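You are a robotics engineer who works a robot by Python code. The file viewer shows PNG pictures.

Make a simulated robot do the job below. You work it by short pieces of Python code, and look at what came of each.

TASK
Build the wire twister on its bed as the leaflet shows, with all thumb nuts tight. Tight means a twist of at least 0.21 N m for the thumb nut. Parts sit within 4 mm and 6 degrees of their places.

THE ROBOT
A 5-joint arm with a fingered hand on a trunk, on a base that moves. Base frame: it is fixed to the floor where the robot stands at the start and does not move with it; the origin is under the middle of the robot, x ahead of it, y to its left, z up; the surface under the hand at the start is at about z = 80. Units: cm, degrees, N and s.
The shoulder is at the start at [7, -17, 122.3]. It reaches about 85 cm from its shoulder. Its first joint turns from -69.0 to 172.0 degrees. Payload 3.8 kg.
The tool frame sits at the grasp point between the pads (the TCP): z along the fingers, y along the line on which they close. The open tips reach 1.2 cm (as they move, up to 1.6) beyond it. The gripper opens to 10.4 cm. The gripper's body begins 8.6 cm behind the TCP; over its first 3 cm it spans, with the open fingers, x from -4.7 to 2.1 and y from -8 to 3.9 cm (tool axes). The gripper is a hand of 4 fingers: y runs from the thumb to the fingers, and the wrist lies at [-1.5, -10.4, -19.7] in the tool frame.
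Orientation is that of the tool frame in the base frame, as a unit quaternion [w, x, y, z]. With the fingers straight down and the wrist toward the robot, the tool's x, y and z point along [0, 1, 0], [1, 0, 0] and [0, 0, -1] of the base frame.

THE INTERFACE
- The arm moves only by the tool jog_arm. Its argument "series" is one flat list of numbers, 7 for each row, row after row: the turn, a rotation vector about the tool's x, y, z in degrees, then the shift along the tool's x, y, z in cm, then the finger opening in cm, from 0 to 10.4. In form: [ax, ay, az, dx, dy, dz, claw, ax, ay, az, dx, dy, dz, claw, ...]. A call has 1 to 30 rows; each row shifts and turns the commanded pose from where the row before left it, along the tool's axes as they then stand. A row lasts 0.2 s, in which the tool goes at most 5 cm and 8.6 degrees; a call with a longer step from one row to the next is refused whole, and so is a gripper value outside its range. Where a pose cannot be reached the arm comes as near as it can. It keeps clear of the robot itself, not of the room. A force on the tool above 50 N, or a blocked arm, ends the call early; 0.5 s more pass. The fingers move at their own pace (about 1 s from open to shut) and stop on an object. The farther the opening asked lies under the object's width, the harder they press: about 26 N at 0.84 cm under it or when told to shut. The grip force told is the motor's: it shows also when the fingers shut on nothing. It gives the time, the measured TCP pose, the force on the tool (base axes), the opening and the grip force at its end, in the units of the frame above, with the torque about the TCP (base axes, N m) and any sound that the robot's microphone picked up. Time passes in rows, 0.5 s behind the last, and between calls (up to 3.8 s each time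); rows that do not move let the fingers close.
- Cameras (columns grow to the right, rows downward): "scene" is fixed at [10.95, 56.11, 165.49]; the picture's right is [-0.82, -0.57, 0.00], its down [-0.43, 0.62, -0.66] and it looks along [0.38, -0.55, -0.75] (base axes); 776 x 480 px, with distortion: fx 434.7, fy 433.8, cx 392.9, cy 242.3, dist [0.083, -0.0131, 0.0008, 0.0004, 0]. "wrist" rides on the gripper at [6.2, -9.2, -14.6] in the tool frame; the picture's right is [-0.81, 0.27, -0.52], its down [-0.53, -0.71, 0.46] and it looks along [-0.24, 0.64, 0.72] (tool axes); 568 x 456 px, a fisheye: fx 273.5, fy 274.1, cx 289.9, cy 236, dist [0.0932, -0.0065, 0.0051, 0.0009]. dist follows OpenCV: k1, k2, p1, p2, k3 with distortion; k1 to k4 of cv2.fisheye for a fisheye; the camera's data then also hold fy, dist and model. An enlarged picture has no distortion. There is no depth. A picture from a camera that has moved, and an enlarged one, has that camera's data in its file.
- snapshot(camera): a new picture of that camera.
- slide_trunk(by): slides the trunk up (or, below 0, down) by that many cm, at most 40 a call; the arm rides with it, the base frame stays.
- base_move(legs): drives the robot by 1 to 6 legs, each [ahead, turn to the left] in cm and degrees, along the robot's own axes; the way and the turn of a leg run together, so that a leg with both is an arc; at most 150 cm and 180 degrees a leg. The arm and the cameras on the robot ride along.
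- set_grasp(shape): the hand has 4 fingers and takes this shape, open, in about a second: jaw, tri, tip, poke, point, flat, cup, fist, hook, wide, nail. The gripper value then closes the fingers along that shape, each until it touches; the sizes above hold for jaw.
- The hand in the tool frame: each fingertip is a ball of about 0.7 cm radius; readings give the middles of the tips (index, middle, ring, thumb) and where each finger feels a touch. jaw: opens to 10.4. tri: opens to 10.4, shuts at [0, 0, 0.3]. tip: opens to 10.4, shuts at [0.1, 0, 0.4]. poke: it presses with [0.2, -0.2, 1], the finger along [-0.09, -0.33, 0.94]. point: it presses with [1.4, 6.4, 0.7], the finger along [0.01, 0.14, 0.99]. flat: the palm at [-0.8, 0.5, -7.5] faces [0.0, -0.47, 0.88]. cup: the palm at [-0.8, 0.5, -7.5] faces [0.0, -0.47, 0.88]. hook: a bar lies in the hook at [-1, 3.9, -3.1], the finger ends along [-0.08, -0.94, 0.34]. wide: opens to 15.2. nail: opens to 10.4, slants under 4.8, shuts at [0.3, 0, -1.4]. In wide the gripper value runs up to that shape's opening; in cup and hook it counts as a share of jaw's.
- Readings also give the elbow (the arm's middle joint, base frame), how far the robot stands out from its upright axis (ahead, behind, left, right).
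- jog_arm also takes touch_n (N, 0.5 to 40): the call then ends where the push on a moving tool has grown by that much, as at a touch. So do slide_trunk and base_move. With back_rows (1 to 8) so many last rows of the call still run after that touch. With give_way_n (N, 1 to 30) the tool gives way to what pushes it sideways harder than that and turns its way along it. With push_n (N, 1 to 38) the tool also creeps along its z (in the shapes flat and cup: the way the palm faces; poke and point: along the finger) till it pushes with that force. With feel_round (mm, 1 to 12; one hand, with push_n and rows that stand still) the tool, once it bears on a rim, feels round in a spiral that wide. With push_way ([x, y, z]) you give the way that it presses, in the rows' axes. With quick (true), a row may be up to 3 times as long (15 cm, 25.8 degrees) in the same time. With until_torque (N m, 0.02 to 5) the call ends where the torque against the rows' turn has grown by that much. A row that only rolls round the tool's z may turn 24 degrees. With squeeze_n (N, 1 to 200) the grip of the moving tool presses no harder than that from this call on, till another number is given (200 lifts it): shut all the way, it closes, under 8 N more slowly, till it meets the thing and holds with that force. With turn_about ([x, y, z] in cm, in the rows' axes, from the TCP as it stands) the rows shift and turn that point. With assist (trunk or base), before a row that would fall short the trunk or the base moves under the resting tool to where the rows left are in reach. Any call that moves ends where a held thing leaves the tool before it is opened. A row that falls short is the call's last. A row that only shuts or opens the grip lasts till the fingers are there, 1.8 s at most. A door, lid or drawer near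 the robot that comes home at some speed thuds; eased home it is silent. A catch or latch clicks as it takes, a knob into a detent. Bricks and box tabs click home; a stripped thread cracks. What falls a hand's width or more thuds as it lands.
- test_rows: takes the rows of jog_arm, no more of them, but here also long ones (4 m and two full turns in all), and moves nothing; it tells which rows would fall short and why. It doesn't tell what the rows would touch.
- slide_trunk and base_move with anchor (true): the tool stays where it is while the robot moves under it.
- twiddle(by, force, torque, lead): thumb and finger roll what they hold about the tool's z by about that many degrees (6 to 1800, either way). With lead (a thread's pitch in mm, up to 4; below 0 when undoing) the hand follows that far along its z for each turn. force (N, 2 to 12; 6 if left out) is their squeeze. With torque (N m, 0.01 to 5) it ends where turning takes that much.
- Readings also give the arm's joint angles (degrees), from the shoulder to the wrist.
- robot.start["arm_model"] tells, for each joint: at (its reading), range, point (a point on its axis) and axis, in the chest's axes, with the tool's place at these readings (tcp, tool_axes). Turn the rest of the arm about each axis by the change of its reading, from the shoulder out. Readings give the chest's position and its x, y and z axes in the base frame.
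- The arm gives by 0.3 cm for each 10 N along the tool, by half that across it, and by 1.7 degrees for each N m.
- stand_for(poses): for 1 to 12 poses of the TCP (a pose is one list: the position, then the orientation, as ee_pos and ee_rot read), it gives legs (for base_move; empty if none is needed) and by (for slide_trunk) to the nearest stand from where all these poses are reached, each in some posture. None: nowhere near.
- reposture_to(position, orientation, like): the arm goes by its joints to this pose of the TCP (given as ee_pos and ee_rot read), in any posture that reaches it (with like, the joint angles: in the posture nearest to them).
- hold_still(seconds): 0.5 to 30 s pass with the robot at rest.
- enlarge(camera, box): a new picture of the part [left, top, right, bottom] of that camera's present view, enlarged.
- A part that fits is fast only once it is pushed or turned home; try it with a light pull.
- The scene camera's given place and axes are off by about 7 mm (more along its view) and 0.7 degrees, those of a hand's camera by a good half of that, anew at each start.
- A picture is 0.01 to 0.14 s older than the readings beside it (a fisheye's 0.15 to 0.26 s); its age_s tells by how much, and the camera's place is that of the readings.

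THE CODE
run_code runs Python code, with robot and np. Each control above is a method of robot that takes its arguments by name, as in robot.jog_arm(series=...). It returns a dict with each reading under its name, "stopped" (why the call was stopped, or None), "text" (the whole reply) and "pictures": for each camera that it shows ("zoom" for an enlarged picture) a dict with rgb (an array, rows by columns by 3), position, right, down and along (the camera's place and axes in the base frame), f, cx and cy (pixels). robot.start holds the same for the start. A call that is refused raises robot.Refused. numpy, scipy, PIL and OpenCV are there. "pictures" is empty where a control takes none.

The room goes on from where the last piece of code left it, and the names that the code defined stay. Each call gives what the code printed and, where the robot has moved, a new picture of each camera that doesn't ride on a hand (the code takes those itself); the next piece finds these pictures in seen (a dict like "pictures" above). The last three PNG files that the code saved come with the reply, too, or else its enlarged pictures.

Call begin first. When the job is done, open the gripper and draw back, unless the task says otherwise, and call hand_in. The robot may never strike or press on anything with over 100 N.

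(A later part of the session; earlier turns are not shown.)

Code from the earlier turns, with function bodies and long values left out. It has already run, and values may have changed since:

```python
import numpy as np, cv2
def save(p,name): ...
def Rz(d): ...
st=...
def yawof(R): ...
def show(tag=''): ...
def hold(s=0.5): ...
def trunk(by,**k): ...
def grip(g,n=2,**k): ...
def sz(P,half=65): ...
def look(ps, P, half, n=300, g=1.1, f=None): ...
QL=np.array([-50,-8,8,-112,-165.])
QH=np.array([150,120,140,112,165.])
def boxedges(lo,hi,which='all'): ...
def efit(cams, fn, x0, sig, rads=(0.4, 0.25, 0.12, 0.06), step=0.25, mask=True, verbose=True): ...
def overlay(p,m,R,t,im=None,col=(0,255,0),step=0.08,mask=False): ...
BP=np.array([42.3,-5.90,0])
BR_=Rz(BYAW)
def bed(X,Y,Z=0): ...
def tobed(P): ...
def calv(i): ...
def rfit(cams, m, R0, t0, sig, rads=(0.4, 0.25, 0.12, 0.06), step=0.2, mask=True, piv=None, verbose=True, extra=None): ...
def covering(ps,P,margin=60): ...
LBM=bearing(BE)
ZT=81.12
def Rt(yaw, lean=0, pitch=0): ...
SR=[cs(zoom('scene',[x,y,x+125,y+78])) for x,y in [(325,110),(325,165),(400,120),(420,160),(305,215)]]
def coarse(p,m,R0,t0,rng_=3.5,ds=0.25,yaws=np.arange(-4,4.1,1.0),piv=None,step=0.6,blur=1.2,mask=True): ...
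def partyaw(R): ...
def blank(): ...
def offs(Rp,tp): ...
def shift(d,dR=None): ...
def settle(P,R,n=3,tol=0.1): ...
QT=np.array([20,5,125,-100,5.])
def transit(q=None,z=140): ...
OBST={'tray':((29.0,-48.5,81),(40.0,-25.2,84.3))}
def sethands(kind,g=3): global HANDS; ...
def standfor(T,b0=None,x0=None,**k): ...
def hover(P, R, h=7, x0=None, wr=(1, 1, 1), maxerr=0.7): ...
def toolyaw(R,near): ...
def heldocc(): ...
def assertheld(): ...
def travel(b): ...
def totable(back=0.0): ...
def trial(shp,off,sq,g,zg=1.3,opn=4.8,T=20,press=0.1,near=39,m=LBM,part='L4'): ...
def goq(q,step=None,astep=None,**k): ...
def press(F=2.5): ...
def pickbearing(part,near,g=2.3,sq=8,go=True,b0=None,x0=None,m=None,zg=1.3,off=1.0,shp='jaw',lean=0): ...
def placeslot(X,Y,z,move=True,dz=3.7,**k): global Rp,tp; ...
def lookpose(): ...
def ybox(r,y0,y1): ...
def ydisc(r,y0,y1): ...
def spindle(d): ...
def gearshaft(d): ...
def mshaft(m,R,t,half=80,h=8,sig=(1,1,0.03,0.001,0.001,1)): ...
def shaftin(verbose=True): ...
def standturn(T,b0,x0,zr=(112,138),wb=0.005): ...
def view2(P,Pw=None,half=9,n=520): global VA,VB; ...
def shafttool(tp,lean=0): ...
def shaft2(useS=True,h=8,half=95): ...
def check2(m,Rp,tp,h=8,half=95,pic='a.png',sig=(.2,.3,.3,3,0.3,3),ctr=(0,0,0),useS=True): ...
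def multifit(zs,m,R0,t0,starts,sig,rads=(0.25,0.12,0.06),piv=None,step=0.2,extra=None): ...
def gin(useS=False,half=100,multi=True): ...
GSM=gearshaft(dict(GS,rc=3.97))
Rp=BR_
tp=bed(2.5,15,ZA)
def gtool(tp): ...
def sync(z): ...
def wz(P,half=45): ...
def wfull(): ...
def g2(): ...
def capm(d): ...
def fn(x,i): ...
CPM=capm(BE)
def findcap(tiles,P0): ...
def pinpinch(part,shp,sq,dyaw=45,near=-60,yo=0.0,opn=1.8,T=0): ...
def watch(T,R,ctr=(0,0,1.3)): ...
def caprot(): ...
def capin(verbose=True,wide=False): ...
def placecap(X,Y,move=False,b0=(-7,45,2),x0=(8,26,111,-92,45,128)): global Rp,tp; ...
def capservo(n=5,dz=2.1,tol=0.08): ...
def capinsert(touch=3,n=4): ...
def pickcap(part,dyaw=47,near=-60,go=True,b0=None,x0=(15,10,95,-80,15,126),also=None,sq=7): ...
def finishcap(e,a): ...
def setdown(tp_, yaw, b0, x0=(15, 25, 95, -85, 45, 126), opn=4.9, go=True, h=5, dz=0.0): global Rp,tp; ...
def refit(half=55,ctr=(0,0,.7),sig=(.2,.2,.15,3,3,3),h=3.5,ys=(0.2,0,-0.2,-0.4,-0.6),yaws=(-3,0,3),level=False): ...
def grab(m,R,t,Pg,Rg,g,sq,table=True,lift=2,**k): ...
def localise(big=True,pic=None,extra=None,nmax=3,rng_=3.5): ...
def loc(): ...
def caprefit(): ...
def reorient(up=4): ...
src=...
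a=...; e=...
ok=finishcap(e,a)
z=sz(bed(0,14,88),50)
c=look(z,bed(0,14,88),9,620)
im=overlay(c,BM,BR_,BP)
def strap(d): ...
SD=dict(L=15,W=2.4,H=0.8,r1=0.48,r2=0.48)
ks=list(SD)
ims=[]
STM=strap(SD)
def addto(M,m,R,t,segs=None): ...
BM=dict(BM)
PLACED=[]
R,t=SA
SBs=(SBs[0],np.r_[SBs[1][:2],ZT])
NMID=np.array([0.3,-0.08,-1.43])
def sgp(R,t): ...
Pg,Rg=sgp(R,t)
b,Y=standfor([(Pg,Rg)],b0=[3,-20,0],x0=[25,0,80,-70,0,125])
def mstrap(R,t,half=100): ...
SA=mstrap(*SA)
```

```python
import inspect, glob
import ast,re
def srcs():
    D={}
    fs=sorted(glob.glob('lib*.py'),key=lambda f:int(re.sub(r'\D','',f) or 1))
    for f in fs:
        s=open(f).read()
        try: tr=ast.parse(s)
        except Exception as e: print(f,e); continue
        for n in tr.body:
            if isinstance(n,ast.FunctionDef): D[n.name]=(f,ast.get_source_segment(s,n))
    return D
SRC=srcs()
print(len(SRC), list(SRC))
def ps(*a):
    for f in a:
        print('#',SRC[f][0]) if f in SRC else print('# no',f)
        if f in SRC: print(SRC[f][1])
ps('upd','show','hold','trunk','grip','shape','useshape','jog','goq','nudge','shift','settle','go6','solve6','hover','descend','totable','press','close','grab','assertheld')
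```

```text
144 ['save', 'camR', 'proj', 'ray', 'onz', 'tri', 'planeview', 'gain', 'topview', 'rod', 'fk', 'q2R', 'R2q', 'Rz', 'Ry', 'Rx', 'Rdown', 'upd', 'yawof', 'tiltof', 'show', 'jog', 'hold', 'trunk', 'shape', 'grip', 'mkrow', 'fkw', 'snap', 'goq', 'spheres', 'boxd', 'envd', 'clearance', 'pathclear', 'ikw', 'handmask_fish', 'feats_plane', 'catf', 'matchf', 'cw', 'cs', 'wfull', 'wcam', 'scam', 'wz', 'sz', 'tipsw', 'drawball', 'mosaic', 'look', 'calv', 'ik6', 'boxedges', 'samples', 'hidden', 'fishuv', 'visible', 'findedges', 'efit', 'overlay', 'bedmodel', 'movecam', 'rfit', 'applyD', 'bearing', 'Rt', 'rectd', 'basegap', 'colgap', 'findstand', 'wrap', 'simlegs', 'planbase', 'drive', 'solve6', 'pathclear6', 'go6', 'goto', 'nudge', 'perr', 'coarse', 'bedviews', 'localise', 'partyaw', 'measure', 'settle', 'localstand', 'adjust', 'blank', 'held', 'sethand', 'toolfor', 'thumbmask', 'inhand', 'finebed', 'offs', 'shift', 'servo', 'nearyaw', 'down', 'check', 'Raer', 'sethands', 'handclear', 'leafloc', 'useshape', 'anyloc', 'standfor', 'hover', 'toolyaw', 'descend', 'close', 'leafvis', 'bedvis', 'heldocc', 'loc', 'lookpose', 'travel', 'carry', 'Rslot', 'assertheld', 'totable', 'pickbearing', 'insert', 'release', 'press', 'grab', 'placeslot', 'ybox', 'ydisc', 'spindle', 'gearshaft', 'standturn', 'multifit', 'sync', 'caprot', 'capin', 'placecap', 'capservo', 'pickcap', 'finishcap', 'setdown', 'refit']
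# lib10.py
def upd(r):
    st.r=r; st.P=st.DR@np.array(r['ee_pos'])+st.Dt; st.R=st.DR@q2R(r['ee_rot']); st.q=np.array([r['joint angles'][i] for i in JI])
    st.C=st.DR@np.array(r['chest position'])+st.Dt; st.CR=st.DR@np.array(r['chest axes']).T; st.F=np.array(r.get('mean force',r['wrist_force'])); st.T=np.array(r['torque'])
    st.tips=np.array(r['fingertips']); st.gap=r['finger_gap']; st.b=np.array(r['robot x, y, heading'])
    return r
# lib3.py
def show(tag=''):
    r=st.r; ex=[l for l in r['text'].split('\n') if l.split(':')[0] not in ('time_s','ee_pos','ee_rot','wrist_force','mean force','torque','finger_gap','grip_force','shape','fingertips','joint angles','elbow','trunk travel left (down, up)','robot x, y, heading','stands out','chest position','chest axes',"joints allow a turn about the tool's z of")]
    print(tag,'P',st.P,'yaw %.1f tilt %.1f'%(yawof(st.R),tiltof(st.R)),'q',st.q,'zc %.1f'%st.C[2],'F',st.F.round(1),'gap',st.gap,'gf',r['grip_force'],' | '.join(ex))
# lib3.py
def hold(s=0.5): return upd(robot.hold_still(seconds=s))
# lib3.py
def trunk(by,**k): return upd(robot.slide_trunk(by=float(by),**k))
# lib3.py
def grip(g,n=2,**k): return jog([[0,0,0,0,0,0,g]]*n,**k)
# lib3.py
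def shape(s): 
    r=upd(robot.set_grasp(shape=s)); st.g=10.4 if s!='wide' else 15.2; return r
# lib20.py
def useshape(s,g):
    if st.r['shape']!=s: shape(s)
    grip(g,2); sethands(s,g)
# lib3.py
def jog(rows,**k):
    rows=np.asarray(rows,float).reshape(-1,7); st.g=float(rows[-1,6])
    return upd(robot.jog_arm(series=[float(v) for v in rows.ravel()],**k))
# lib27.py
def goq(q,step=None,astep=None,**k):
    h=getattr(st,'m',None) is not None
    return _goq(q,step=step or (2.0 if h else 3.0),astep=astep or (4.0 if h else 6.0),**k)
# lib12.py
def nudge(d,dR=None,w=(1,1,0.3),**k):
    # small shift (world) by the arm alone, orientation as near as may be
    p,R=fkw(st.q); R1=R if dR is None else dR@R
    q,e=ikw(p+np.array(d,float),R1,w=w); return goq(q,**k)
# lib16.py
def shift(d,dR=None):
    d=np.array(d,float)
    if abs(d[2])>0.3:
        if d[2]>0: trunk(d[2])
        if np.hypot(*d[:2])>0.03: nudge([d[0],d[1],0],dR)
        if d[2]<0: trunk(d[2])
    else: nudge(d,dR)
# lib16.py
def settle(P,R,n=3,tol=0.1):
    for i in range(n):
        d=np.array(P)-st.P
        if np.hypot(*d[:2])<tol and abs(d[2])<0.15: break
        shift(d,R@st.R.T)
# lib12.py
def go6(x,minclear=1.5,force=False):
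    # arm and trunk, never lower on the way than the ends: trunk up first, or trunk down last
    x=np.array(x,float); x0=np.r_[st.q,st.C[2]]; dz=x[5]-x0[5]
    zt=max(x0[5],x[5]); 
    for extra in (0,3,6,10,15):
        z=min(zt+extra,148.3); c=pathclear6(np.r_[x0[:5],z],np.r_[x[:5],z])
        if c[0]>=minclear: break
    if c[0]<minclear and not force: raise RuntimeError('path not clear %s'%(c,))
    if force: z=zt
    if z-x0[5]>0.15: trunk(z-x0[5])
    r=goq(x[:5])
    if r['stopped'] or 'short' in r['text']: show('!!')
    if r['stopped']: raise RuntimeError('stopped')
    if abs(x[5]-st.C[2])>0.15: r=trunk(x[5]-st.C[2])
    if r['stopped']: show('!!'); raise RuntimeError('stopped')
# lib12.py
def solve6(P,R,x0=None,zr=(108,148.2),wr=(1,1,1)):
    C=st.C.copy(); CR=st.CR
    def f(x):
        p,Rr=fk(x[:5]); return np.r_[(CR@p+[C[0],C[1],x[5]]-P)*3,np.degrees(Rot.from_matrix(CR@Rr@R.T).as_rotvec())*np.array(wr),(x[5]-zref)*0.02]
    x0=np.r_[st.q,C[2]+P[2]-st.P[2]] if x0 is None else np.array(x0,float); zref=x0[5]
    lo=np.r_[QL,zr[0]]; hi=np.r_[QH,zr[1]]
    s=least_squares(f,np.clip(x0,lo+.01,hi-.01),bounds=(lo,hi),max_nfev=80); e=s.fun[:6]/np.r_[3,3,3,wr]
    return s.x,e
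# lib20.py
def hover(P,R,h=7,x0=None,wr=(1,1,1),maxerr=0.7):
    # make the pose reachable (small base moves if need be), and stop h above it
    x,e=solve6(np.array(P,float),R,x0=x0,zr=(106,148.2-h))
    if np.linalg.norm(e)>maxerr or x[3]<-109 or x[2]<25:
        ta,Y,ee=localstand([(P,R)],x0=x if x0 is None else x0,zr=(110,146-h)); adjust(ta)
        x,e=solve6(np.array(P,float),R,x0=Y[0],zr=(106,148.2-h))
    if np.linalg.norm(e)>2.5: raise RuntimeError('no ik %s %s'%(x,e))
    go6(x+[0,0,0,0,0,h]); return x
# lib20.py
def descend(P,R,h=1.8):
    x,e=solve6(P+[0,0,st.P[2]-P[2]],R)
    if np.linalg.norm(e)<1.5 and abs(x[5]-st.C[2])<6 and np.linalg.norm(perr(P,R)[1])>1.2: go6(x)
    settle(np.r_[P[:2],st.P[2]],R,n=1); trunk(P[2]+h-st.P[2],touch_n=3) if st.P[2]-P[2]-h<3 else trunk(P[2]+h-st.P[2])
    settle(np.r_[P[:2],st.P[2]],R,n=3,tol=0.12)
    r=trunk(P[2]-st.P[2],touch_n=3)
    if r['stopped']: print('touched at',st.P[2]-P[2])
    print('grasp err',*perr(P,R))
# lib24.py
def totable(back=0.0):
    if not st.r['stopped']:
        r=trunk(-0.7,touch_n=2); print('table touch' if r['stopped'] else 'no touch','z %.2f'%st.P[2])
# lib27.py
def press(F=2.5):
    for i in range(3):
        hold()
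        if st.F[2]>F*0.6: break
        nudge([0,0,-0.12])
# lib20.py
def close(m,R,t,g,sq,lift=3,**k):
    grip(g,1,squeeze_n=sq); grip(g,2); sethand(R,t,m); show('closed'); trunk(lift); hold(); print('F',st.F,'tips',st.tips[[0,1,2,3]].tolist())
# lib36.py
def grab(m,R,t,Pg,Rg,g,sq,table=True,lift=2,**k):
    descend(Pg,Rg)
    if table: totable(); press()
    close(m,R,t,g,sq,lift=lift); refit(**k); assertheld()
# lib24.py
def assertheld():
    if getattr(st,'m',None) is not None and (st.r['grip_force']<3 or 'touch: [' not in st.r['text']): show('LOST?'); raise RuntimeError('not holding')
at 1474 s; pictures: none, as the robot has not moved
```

```python
ps('mkrow','fkw','ikw','Rt','Raer','toolyaw','partyaw','nearyaw','wfull','wz','sz','look','coarse','rfit','overlay','measure','held','sethand','toolfor','thumbmask','inhand','refit','multifit','offs','servo','down','check','insert','release','setdown','sethands','handclear')
```

```text
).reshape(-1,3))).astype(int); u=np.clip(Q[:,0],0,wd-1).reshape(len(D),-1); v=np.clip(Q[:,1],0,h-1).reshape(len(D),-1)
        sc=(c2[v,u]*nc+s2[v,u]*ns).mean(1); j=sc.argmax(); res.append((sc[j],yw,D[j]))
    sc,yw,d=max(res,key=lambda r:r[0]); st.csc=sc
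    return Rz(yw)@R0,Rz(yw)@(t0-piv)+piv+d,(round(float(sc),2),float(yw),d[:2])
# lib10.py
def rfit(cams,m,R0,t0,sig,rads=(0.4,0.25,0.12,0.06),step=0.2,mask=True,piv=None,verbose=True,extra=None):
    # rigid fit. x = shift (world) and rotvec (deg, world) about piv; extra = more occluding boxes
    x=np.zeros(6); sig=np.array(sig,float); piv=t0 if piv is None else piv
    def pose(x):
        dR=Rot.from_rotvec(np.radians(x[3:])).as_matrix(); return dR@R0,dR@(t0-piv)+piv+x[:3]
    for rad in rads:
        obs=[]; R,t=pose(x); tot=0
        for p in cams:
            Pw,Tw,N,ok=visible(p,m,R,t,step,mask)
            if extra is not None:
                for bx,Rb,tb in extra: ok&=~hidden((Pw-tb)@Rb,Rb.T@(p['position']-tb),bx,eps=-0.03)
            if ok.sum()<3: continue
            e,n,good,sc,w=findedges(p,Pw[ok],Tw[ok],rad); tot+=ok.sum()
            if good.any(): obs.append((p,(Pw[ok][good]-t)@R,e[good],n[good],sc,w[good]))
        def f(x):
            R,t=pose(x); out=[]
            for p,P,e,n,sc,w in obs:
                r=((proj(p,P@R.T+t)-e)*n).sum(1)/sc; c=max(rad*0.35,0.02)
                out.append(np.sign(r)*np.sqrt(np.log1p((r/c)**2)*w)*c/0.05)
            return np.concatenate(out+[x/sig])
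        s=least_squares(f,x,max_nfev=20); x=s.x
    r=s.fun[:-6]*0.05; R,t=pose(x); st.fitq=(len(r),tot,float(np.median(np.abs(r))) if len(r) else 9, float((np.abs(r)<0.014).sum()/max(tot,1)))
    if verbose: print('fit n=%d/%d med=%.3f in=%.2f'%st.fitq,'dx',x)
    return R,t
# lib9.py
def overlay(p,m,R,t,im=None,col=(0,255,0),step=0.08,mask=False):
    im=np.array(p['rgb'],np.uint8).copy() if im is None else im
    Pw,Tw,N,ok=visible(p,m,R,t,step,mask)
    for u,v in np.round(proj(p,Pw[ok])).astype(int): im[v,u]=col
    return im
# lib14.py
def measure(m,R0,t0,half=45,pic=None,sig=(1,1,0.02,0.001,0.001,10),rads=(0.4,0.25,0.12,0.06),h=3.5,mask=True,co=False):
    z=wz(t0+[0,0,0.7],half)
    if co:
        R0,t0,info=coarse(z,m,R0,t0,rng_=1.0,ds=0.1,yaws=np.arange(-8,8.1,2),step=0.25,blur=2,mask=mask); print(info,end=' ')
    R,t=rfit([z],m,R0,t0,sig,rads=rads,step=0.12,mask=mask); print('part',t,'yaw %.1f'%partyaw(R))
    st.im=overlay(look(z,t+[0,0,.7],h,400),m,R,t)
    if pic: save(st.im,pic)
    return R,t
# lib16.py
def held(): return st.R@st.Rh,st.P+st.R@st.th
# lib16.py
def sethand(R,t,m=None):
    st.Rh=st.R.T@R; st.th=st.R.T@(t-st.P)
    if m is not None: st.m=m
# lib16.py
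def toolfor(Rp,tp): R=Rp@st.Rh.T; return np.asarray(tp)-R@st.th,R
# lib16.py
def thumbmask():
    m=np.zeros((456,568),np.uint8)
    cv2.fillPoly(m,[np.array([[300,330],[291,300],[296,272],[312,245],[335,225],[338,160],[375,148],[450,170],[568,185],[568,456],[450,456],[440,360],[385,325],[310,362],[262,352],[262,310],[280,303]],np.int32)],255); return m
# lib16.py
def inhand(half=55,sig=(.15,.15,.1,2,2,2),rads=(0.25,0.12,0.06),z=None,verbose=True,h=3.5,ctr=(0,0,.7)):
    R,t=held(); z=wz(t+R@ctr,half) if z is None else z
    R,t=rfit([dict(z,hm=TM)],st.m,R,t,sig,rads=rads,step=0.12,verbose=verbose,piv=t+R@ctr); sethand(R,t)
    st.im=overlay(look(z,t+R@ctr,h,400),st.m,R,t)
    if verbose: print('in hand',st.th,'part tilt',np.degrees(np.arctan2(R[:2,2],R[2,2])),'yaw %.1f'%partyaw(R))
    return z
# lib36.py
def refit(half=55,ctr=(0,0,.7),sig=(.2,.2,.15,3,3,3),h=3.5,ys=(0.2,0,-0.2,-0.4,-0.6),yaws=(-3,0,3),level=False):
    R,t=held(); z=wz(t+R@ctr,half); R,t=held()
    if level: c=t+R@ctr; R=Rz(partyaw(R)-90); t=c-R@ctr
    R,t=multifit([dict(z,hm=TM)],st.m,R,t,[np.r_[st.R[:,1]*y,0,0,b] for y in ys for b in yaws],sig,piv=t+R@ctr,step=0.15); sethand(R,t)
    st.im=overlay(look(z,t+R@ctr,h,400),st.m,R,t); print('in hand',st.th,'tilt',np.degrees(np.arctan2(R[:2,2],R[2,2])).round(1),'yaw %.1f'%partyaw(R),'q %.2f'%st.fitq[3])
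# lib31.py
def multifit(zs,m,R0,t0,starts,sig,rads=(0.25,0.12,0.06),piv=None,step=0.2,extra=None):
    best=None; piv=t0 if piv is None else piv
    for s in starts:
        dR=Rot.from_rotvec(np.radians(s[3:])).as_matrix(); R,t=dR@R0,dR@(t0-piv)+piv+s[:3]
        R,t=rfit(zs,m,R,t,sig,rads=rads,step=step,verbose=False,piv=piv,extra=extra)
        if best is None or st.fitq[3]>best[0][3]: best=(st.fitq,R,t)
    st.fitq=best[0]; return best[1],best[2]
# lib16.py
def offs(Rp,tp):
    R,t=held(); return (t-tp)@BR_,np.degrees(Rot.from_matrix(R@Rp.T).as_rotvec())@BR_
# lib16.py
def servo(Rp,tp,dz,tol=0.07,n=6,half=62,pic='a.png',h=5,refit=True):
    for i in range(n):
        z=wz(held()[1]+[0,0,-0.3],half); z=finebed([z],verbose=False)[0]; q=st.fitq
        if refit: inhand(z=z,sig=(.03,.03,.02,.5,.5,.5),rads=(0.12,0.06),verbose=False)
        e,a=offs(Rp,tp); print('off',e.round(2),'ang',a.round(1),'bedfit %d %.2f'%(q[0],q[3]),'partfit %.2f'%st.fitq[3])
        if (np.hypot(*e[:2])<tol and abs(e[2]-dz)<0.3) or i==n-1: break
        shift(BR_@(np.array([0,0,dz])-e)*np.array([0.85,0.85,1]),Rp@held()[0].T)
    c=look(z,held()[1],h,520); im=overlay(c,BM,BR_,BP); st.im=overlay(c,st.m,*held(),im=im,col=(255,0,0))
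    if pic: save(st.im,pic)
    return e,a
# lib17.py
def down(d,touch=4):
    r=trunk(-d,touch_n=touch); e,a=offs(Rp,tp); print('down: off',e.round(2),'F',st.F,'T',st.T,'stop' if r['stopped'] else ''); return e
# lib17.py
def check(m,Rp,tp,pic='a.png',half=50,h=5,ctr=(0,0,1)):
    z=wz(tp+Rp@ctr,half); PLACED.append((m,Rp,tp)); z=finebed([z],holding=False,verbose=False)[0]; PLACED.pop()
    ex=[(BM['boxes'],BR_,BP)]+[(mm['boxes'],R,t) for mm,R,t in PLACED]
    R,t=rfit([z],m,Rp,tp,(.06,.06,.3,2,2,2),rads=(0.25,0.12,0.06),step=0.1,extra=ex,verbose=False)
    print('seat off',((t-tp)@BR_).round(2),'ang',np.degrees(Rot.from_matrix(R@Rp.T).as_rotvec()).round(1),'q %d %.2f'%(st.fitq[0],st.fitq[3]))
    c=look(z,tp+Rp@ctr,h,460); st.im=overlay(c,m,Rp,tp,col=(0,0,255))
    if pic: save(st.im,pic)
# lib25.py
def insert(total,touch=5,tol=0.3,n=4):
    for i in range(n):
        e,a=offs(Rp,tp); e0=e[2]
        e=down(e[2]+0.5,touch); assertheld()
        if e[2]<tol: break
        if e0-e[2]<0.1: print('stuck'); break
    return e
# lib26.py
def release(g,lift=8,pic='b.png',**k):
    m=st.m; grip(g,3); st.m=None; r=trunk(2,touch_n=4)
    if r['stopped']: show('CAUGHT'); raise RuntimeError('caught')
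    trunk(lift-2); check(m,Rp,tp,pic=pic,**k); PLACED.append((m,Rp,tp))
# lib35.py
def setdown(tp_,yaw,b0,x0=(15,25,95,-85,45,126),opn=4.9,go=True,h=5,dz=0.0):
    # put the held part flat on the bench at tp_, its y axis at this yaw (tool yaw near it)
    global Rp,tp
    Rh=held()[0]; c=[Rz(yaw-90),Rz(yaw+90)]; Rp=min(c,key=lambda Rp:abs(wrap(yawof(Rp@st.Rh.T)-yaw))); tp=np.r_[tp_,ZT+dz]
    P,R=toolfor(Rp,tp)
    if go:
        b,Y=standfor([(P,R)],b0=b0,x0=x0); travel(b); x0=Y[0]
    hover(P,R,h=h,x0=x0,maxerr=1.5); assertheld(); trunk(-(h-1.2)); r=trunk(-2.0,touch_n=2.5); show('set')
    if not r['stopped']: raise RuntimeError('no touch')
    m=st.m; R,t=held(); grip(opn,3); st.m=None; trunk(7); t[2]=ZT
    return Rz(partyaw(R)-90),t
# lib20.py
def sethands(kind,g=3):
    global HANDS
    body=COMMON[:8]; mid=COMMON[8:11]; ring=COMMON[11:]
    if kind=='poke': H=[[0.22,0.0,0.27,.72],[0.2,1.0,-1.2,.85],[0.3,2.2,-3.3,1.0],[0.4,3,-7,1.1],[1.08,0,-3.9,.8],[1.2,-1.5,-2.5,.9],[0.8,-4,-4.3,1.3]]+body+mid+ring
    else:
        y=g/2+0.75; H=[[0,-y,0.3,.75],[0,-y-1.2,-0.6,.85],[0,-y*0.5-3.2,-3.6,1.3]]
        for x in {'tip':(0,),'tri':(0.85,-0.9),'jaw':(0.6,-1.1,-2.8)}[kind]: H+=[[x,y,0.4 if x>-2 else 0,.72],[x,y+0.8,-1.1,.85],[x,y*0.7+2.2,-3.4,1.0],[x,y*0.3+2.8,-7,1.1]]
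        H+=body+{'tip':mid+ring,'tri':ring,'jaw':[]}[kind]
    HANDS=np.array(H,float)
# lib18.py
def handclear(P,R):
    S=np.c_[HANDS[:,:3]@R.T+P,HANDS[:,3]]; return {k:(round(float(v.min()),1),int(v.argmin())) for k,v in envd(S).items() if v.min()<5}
at 1474 s; pictures: none, as the robot has not moved
```

```python
ps('basegap','planbase','drive','localise','loc','leafloc','finebed','heldocc','lookpose','travel','carry','standfor','standturn','localstand','adjust','pathclear6','clearance','spheres','envd','sync','capservo','placecap','finishcap','caprot','capin')
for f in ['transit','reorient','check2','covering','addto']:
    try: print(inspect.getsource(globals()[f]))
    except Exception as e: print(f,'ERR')
```

```text
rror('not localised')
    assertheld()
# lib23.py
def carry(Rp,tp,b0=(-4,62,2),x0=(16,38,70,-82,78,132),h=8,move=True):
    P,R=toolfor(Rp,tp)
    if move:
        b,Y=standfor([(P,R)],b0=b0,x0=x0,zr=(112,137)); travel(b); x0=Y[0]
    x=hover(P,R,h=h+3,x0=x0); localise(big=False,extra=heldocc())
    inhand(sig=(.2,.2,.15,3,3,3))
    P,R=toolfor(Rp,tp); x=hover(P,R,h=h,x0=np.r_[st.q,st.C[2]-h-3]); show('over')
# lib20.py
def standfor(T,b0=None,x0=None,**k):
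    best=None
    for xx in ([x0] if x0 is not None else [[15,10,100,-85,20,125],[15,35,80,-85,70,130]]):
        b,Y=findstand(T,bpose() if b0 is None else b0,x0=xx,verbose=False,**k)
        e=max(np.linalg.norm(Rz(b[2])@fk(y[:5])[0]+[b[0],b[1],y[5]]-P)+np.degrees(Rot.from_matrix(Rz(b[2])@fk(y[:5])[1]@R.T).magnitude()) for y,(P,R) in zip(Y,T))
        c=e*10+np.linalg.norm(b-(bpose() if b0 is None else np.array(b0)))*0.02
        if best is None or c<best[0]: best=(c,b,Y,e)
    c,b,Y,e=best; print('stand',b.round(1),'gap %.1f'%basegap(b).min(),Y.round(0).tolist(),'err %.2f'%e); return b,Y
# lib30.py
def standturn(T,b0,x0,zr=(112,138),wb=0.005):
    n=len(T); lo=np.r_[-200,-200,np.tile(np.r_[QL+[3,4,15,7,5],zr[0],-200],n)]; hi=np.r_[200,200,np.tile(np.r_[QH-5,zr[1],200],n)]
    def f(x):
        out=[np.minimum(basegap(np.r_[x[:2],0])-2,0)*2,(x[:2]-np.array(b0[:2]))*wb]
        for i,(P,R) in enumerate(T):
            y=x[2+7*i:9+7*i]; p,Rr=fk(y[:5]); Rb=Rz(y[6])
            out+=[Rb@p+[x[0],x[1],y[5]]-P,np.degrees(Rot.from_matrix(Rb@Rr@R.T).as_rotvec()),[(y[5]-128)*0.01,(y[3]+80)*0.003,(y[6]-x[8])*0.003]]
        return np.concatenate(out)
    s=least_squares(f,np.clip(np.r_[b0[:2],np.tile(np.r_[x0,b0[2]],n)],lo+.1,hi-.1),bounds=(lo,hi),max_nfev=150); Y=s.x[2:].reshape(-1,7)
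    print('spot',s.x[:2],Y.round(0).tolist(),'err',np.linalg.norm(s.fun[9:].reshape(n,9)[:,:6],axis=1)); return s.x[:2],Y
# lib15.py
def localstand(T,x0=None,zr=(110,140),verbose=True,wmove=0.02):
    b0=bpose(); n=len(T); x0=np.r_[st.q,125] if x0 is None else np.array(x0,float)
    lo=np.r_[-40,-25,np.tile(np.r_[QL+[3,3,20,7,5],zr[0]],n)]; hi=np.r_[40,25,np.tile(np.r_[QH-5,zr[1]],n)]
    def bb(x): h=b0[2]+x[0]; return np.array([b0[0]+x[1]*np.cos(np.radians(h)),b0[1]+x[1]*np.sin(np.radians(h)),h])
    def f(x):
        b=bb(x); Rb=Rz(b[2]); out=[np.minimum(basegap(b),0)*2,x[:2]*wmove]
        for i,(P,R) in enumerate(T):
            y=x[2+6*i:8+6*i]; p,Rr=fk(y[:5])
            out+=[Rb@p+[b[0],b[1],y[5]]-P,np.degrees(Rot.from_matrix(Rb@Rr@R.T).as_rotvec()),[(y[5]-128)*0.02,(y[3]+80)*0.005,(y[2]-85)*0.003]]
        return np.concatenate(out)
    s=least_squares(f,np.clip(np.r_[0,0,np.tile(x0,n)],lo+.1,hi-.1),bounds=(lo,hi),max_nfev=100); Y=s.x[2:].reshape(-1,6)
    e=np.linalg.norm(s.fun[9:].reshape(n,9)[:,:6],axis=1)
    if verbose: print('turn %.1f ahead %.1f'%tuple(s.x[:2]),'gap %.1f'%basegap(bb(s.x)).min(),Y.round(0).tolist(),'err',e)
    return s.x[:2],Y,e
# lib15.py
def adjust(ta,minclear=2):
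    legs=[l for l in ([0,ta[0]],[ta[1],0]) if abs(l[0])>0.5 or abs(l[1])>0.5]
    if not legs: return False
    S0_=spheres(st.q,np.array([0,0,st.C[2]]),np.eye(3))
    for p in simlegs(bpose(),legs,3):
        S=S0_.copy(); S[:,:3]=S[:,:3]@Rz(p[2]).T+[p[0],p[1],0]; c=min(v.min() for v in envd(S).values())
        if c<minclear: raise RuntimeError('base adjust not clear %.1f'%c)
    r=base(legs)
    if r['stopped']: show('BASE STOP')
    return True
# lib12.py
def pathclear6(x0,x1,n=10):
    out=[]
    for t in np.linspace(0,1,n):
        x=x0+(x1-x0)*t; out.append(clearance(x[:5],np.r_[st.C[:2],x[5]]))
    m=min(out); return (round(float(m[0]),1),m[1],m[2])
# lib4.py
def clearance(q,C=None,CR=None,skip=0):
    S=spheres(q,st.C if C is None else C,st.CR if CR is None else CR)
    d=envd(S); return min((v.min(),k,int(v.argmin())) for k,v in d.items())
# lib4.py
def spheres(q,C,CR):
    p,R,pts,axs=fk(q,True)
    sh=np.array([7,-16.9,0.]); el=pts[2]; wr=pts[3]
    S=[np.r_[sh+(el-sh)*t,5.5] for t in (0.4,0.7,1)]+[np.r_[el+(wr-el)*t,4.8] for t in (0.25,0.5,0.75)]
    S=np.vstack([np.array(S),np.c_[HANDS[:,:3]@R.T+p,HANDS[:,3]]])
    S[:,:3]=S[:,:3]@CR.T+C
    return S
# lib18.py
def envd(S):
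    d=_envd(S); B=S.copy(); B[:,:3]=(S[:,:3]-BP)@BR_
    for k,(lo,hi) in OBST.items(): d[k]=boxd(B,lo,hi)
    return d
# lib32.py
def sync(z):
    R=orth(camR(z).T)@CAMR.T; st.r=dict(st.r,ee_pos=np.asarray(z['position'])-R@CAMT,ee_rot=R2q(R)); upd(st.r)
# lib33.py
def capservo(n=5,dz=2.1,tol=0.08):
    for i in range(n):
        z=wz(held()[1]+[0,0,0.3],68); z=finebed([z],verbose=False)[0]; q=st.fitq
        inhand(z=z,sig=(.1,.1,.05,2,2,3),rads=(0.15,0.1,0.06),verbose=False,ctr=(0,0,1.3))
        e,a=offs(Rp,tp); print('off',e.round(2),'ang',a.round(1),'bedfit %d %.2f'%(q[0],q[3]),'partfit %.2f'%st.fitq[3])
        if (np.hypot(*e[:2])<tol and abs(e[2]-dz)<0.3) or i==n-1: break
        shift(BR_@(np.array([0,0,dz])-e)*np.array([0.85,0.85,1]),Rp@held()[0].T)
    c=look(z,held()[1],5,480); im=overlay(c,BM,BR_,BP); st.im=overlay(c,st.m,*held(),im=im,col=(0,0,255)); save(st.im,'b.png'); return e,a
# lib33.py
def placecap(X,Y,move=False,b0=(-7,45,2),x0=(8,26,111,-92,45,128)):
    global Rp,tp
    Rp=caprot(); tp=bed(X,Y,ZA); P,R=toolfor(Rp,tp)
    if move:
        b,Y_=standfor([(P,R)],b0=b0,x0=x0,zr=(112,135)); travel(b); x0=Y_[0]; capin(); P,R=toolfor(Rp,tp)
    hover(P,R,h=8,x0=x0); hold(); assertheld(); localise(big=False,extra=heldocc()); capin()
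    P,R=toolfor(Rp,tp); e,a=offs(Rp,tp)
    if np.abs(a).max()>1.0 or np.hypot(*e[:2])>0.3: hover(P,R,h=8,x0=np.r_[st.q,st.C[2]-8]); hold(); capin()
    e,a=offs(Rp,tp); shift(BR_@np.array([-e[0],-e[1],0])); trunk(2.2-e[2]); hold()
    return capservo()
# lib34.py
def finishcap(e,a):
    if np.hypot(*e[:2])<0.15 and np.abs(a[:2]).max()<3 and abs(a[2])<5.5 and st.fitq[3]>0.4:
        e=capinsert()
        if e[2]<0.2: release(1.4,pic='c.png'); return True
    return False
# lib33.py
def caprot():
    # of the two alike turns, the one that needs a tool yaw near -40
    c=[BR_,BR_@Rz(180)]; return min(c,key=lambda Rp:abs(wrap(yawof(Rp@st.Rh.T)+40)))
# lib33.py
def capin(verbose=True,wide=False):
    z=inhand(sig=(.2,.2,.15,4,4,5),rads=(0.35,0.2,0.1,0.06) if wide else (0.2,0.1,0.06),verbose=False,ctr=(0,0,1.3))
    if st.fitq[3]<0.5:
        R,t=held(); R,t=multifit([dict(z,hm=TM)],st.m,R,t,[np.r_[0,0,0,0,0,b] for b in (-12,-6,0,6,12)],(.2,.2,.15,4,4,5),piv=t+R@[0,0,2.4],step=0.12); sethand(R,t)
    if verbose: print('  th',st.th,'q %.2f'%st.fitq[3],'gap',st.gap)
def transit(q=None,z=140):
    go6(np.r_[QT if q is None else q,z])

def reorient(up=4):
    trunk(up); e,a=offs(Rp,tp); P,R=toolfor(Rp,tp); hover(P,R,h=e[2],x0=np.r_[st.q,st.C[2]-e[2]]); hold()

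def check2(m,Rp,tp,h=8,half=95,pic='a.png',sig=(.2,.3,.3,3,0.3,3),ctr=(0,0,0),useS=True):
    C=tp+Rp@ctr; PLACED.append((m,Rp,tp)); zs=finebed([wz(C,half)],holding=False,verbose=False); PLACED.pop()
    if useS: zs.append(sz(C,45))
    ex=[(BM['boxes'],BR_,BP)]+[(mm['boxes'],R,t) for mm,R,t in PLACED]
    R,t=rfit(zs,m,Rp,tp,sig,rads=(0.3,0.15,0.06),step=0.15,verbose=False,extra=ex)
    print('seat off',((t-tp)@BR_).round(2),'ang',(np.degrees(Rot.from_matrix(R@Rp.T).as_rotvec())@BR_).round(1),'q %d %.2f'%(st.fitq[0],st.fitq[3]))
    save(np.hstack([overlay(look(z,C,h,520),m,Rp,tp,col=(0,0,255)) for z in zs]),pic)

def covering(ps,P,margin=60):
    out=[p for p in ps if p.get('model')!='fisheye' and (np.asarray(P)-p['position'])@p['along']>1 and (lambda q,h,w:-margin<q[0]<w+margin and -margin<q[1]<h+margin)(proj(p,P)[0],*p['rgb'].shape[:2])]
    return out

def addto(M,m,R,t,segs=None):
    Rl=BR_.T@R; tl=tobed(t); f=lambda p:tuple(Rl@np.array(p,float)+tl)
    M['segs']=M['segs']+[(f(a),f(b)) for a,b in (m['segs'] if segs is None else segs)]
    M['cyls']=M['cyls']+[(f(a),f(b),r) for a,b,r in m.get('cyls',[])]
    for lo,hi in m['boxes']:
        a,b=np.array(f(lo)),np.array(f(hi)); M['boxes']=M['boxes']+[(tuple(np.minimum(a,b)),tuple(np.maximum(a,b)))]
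at 1474 s; pictures: none, as the robot has not moved
```

```python
ps('mkrow','fkw','ikw','Rt','Raer','toolyaw','partyaw','nearyaw','wfull','wz','sz','look','drive','localise','loc','finebed','heldocc','lookpose','travel')
print(STM.keys(), OBST, QL,QH,QT)
import re
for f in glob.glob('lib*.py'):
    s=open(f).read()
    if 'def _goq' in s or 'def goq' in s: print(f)
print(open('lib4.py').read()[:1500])
```

```text
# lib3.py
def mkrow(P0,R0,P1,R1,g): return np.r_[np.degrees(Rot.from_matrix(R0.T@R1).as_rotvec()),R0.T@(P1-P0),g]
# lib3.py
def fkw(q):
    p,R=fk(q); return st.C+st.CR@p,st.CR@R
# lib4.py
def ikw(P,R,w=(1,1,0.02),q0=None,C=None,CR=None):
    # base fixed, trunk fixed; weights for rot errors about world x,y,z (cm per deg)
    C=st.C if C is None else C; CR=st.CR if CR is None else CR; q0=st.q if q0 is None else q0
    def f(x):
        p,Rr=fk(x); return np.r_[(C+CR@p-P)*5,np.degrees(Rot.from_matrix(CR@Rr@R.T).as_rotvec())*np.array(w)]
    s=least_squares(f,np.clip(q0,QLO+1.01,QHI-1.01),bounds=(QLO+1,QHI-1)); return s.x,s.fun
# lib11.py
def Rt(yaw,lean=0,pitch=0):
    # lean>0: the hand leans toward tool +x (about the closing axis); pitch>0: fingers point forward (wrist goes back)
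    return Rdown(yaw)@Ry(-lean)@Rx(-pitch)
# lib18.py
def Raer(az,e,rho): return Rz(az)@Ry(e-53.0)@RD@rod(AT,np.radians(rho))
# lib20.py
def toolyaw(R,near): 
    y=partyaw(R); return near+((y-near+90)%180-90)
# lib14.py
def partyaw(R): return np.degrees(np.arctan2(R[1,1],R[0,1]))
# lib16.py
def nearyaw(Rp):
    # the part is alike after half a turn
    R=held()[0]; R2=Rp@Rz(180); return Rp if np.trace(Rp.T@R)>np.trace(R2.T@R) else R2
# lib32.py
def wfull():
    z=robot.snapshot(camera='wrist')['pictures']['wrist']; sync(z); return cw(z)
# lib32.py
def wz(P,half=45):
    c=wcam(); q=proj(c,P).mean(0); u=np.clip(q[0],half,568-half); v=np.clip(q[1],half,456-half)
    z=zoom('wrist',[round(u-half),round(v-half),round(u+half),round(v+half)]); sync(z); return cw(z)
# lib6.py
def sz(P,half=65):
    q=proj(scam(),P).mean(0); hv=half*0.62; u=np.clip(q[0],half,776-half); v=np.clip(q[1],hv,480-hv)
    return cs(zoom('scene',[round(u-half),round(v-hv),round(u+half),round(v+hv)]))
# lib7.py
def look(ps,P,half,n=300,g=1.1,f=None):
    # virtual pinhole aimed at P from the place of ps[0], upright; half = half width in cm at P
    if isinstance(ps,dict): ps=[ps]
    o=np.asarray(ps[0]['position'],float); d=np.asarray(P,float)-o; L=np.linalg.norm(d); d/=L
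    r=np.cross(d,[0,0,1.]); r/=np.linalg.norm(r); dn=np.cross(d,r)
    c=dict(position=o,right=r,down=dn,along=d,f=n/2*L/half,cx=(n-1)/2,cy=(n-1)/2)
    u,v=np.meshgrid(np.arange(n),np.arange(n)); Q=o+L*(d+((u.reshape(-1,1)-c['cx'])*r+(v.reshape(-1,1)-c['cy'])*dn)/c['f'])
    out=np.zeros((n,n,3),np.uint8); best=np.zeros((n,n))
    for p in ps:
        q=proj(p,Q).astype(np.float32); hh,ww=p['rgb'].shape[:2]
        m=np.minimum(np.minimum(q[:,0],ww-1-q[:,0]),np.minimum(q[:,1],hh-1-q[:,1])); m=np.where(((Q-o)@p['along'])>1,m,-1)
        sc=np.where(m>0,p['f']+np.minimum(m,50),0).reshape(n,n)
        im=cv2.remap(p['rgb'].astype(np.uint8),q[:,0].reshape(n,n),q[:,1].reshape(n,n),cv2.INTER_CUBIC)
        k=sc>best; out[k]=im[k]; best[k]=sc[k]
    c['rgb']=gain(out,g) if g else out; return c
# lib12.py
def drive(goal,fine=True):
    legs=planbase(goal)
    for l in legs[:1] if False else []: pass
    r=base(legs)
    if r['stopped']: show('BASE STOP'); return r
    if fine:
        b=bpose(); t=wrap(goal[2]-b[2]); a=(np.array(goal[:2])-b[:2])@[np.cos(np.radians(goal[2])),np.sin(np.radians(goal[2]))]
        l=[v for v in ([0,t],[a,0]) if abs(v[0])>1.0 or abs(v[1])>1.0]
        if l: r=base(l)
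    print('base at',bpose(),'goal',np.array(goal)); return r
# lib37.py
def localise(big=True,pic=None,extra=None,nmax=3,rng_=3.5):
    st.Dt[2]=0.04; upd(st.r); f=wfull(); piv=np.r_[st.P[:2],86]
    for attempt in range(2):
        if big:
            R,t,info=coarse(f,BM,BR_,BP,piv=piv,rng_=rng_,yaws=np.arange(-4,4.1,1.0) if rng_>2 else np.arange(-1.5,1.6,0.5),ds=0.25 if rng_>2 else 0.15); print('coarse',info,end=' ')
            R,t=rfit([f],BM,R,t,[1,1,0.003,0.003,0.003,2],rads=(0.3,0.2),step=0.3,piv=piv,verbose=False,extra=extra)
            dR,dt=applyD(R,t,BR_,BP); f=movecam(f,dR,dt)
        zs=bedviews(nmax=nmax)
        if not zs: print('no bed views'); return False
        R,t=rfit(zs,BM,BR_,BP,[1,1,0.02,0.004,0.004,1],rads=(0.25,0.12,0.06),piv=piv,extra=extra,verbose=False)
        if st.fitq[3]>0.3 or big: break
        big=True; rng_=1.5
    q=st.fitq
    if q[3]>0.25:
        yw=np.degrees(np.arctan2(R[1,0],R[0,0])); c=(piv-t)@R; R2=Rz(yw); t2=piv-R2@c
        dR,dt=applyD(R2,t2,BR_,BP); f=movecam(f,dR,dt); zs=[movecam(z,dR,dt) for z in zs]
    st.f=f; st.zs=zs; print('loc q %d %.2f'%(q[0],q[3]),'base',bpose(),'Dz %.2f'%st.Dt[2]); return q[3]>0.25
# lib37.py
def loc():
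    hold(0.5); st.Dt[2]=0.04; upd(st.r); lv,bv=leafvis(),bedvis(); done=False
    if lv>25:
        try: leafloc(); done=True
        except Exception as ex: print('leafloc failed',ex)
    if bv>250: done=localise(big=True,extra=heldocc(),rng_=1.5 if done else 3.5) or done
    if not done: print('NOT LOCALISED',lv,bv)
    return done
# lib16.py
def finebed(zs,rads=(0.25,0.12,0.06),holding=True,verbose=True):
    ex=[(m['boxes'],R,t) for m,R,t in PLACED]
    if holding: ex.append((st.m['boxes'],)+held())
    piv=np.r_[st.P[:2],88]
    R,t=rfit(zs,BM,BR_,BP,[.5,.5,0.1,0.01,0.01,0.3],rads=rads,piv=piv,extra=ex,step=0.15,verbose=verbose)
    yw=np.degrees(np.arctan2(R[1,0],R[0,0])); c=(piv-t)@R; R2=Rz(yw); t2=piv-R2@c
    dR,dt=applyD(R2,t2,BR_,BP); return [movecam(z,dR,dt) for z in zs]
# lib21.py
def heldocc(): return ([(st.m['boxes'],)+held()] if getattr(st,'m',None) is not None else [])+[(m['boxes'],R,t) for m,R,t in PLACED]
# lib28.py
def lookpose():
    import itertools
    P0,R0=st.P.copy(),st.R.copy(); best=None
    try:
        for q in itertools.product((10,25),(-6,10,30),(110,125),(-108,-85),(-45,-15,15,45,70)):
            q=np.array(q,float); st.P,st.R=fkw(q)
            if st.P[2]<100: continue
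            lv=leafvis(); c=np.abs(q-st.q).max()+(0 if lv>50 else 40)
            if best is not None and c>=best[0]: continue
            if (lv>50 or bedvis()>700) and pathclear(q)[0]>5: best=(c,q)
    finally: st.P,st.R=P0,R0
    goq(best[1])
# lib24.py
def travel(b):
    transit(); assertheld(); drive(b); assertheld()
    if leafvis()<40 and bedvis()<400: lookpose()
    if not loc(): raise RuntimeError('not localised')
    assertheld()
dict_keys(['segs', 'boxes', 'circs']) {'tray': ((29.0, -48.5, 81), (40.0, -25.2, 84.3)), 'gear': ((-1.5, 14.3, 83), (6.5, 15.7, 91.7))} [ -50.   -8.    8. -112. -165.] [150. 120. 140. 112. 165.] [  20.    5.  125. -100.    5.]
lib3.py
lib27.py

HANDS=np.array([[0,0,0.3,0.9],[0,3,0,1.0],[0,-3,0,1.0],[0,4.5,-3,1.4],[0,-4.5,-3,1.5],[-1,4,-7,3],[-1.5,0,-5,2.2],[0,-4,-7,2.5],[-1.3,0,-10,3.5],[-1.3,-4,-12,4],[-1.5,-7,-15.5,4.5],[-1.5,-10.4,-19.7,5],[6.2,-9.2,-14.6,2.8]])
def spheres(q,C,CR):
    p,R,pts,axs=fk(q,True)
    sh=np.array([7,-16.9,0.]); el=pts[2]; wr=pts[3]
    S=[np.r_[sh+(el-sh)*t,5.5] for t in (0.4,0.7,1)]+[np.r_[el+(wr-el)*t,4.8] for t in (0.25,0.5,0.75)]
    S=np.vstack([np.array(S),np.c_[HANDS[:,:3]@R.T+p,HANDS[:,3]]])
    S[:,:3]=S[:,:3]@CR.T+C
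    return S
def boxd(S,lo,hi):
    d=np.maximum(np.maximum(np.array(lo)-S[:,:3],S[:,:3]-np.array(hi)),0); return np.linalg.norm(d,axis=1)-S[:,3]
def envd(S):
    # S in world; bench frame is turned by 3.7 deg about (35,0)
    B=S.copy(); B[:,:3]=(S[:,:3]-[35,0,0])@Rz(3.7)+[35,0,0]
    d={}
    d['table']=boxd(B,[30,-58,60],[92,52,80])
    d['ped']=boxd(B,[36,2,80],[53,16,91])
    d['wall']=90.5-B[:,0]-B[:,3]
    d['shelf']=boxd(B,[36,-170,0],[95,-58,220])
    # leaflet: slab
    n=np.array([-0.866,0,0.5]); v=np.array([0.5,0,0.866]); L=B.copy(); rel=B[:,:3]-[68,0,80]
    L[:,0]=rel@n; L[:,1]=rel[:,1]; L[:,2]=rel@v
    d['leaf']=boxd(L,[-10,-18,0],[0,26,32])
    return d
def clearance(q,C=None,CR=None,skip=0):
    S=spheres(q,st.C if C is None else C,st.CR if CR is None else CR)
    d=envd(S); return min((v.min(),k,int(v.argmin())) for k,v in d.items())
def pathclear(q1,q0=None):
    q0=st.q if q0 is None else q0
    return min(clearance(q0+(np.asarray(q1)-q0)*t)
at 1474 s; pictures: none, as the robot has not moved
```

```python
print(sorted(glob.glob('*.png')))
p=robot.snapshot(camera='scene')['pictures']['scene']; save(cv2.resize(np.array(p['rgb'],np.uint8),None,fx=1.6,fy=1.6),'a.png')
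w=wfull(); save(cv2.resize(np.array(w['rgb'],np.uint8),None,fx=1.6,fy=1.6),'b.png'); show()
```

```text
['a.png', 'b.png', 'c.png', 'y.png', 'z.png']
 P [ 67.507 -39.135  89.595] yaw -4.3 tilt 0.2 q [ 25.2   2.3  78.8 -67.    3.8] zc 134.7 F [ 0.3 -0.3 -0.1] gap 3.34 gf 0.0
at 1474 s; pictures: a.png, b.png
```

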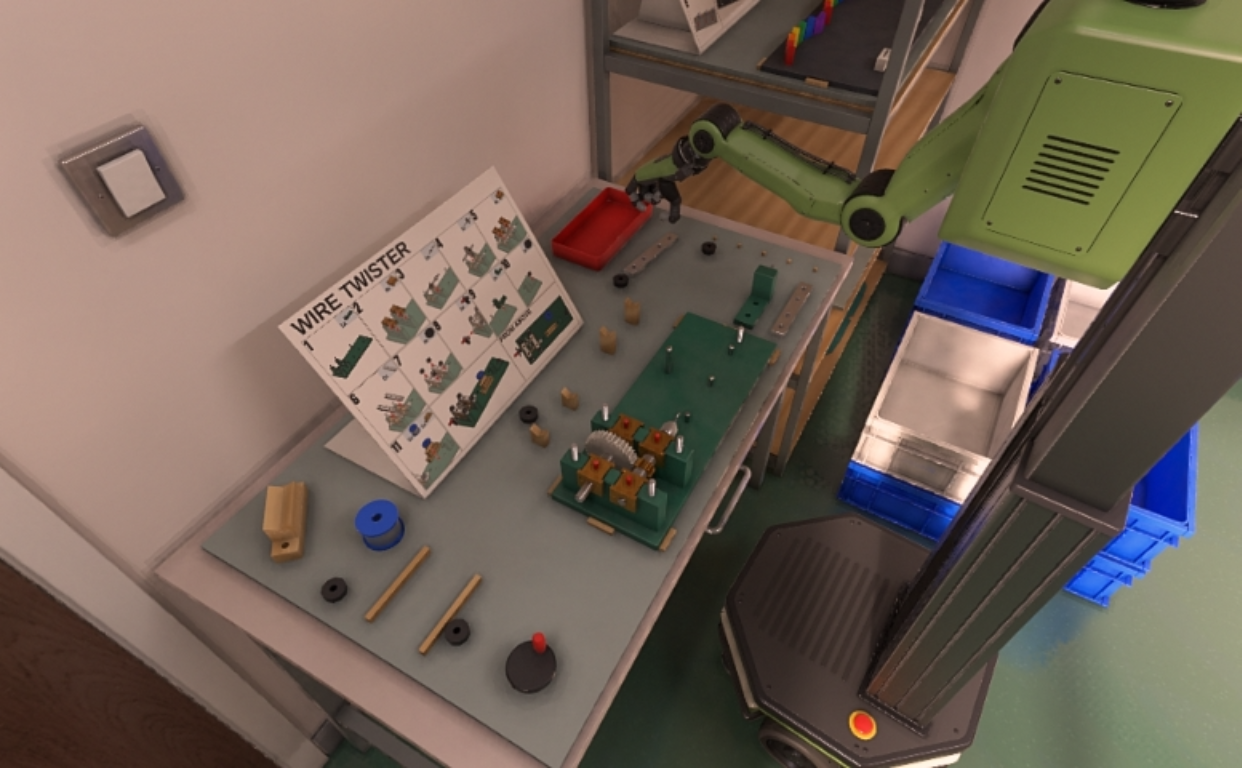

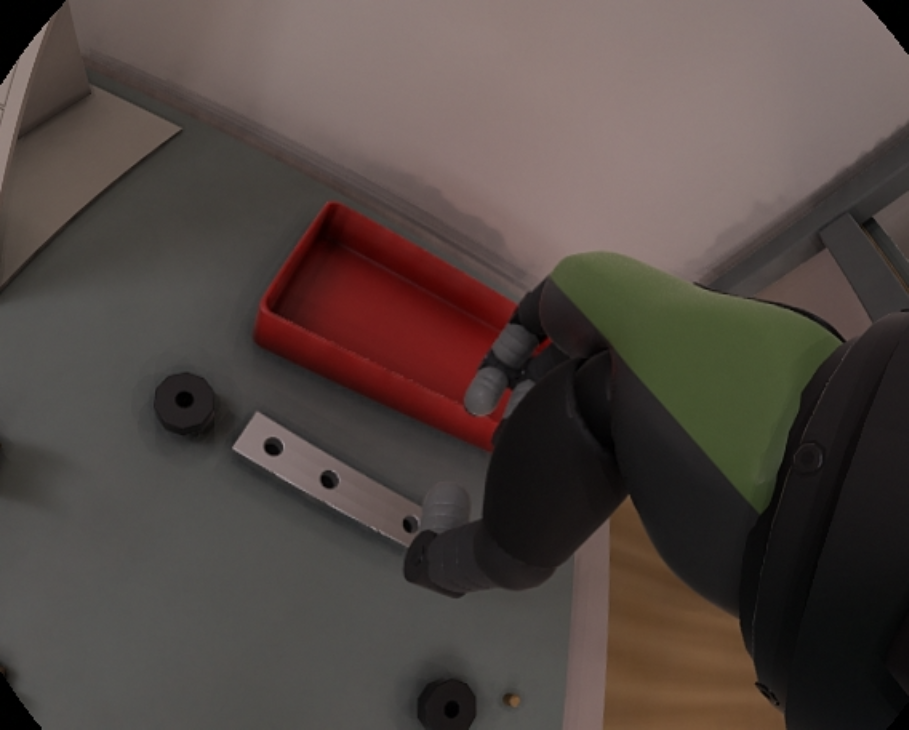

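```python
R,t=SA; Pg,Rg=sgp(R,t); print(Pg,yawof(Rg),st.tips, st.r['text'])
settle(np.r_[Pg[:2],st.P[2]],Rg,n=2)
r=trunk(Pg[2]+3-st.P[2],touch_n=3); show(); hold()
w=wfull(); save(cv2.resize(np.array(w['rgb'],np.uint8),None,fx=1.6,fy=1.6),'b.png')
z=sz(t+[0,0,2],45); save(look(z,t+[0,0,2],10,700),'a.png') if False else save(look(z,t+[0,0,2],10,700)['rgb'],'a.png')
```

```text
[ 67.021 -38.931  80.58 ] -4.248776816559712 [[ 0.17  2.44 -1.31]
 [-0.84 -0.39 -4.62]
 [-2.53 -0.76 -5.55]
 [ 0.22 -2.47 -1.54]] time_s: 1473.9
ee_pos: [84.45, -31.12, 89.57]
ee_rot: [-0.001, 0.698, 0.716, 0.002]
wrist_force: [0.0, -0.7, 0.9]
mean force: [0.32, -0.27, -0.08]
torque: [-0.02, 0.01, 0.0]
finger_gap: 3.34
grip_force: 0.0
shape: nail
fingertips: [[0.17, 2.44, -1.31], [-0.84, -0.39, -4.62], [-2.53, -0.76, -5.55], [0.22, -2.47, -1.54]]
joint angles: [25.2, 2.3, 0.0, 78.8, 0.0, -67.0, 3.8]
elbow: [46.02, -35.17, 105.06]
trunk travel left (down, up): [-79.7, 14.3]
robot x, y, heading: [20.04, -19.03, 5.5]
stands out: [69.4, 27.2, 30.9, 30.9]
chest position: [20.31, -19.39, 134.7]
chest axes: [[0.9953, 0.0964, -0.0001], [-0.0964, 0.9953, 0.0001], [0.0001, -0.0001, 1.0]]
 P [ 66.962 -38.944  83.631] yaw -4.0 tilt 0.3 q [ 24.4   2.2  80.7 -68.    3.6] zc 128.5 F [-0.4 -0.3  0.7] gap 3.34 gf 0.0
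at 1480 s; pictures: scene, b.png, a.png
```

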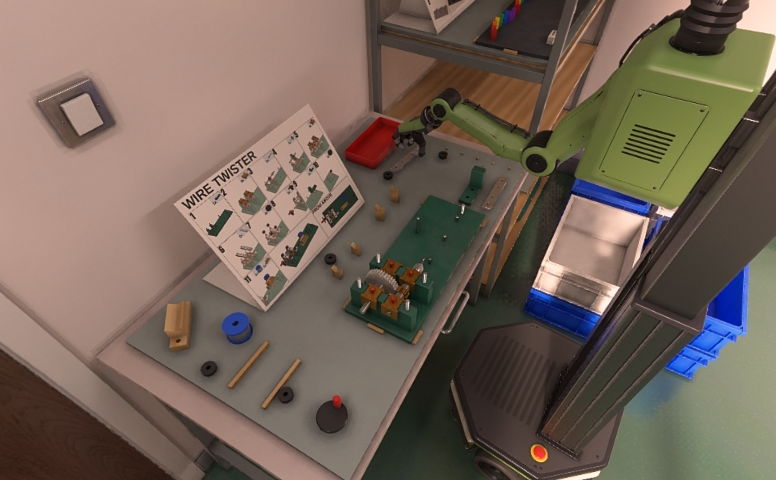

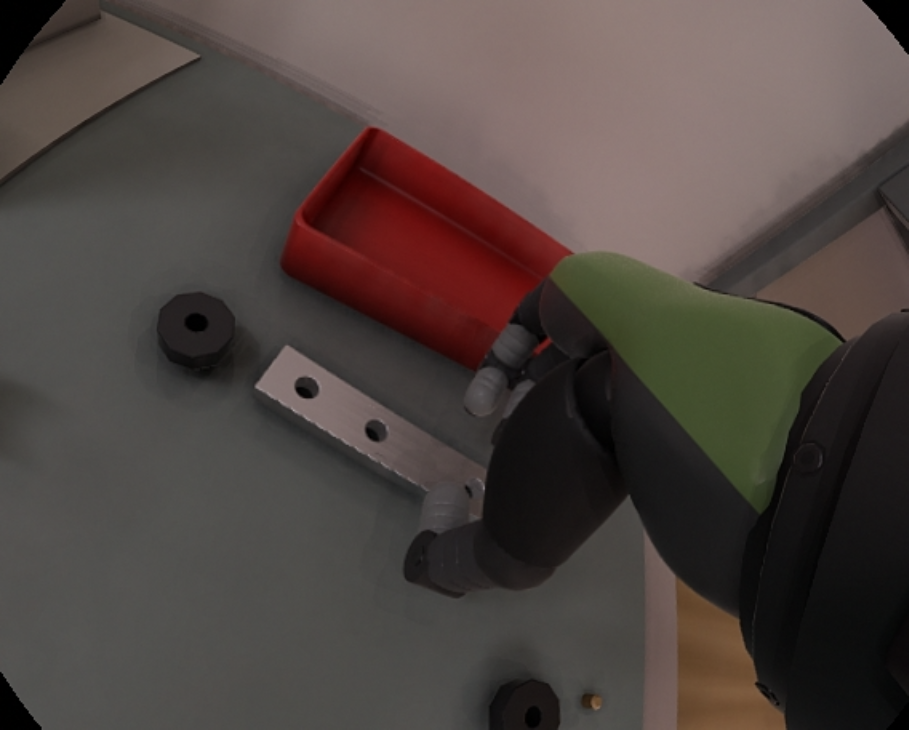

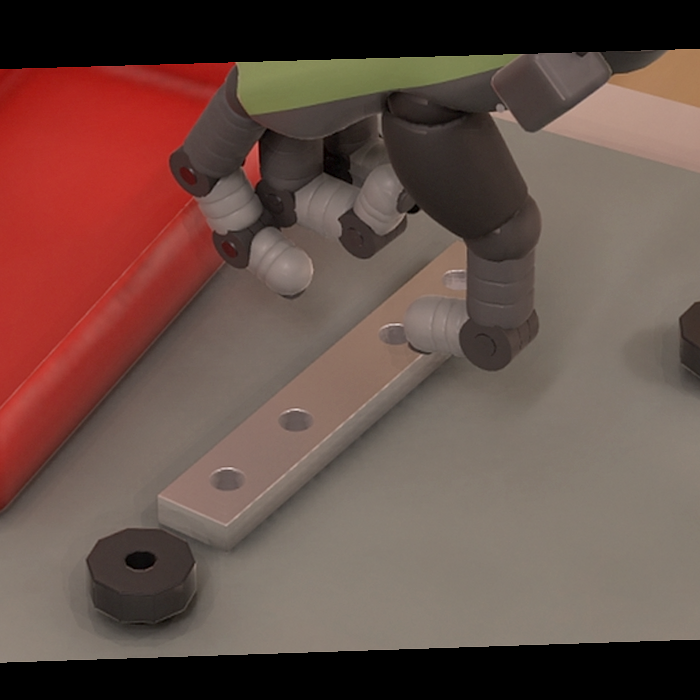

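```python
r=trunk(Pg[2]-st.P[2],touch_n=2); show(); totable(); show(); hold(); show()
z=sz(t+[0,0,2],40); save(look(z,t+[0,0,2],8,700)['rgb'],'a.png')
z=wz(t+[0,0,1],90); save(overlay(look(z,t+[0,0,1],8,700),STM,R,t,col=(0,0,255)),'b.png')
```

```text
P [ 66.777 -38.986  80.611] yaw -4.0 tilt 0.1 q [ 24.3   2.2  80.6 -67.8   3.6] zc 125.4 F [-0.1 -1.   0.8] gap 3.34 gf 0.0 touch: [[0.44, 1.95, -0.61], -, -, -]
table touch z 80.44
 P [ 66.859 -38.873  80.441] yaw -4.0 tilt 0.1 q [ 24.4   2.3  80.9 -68.3   3.6] zc 125.2 F [ 0.  -0.3  0.2] gap 3.45 gf 0.0 touch: [[0.54, 1.96, -0.76], -, -, -] | stopped: the force on the tool changed by as much as was asked; the commanded pose is now the measured one
 P [ 66.859 -38.873  80.441] yaw -4.0 tilt 0.1 q [ 24.4   2.3  80.9 -68.3   3.6] zc 125.3 F [0.3 0.  0.4] gap 3.5 gf 0.0
at 1484 s; pictures: scene, a.png, b.png
```

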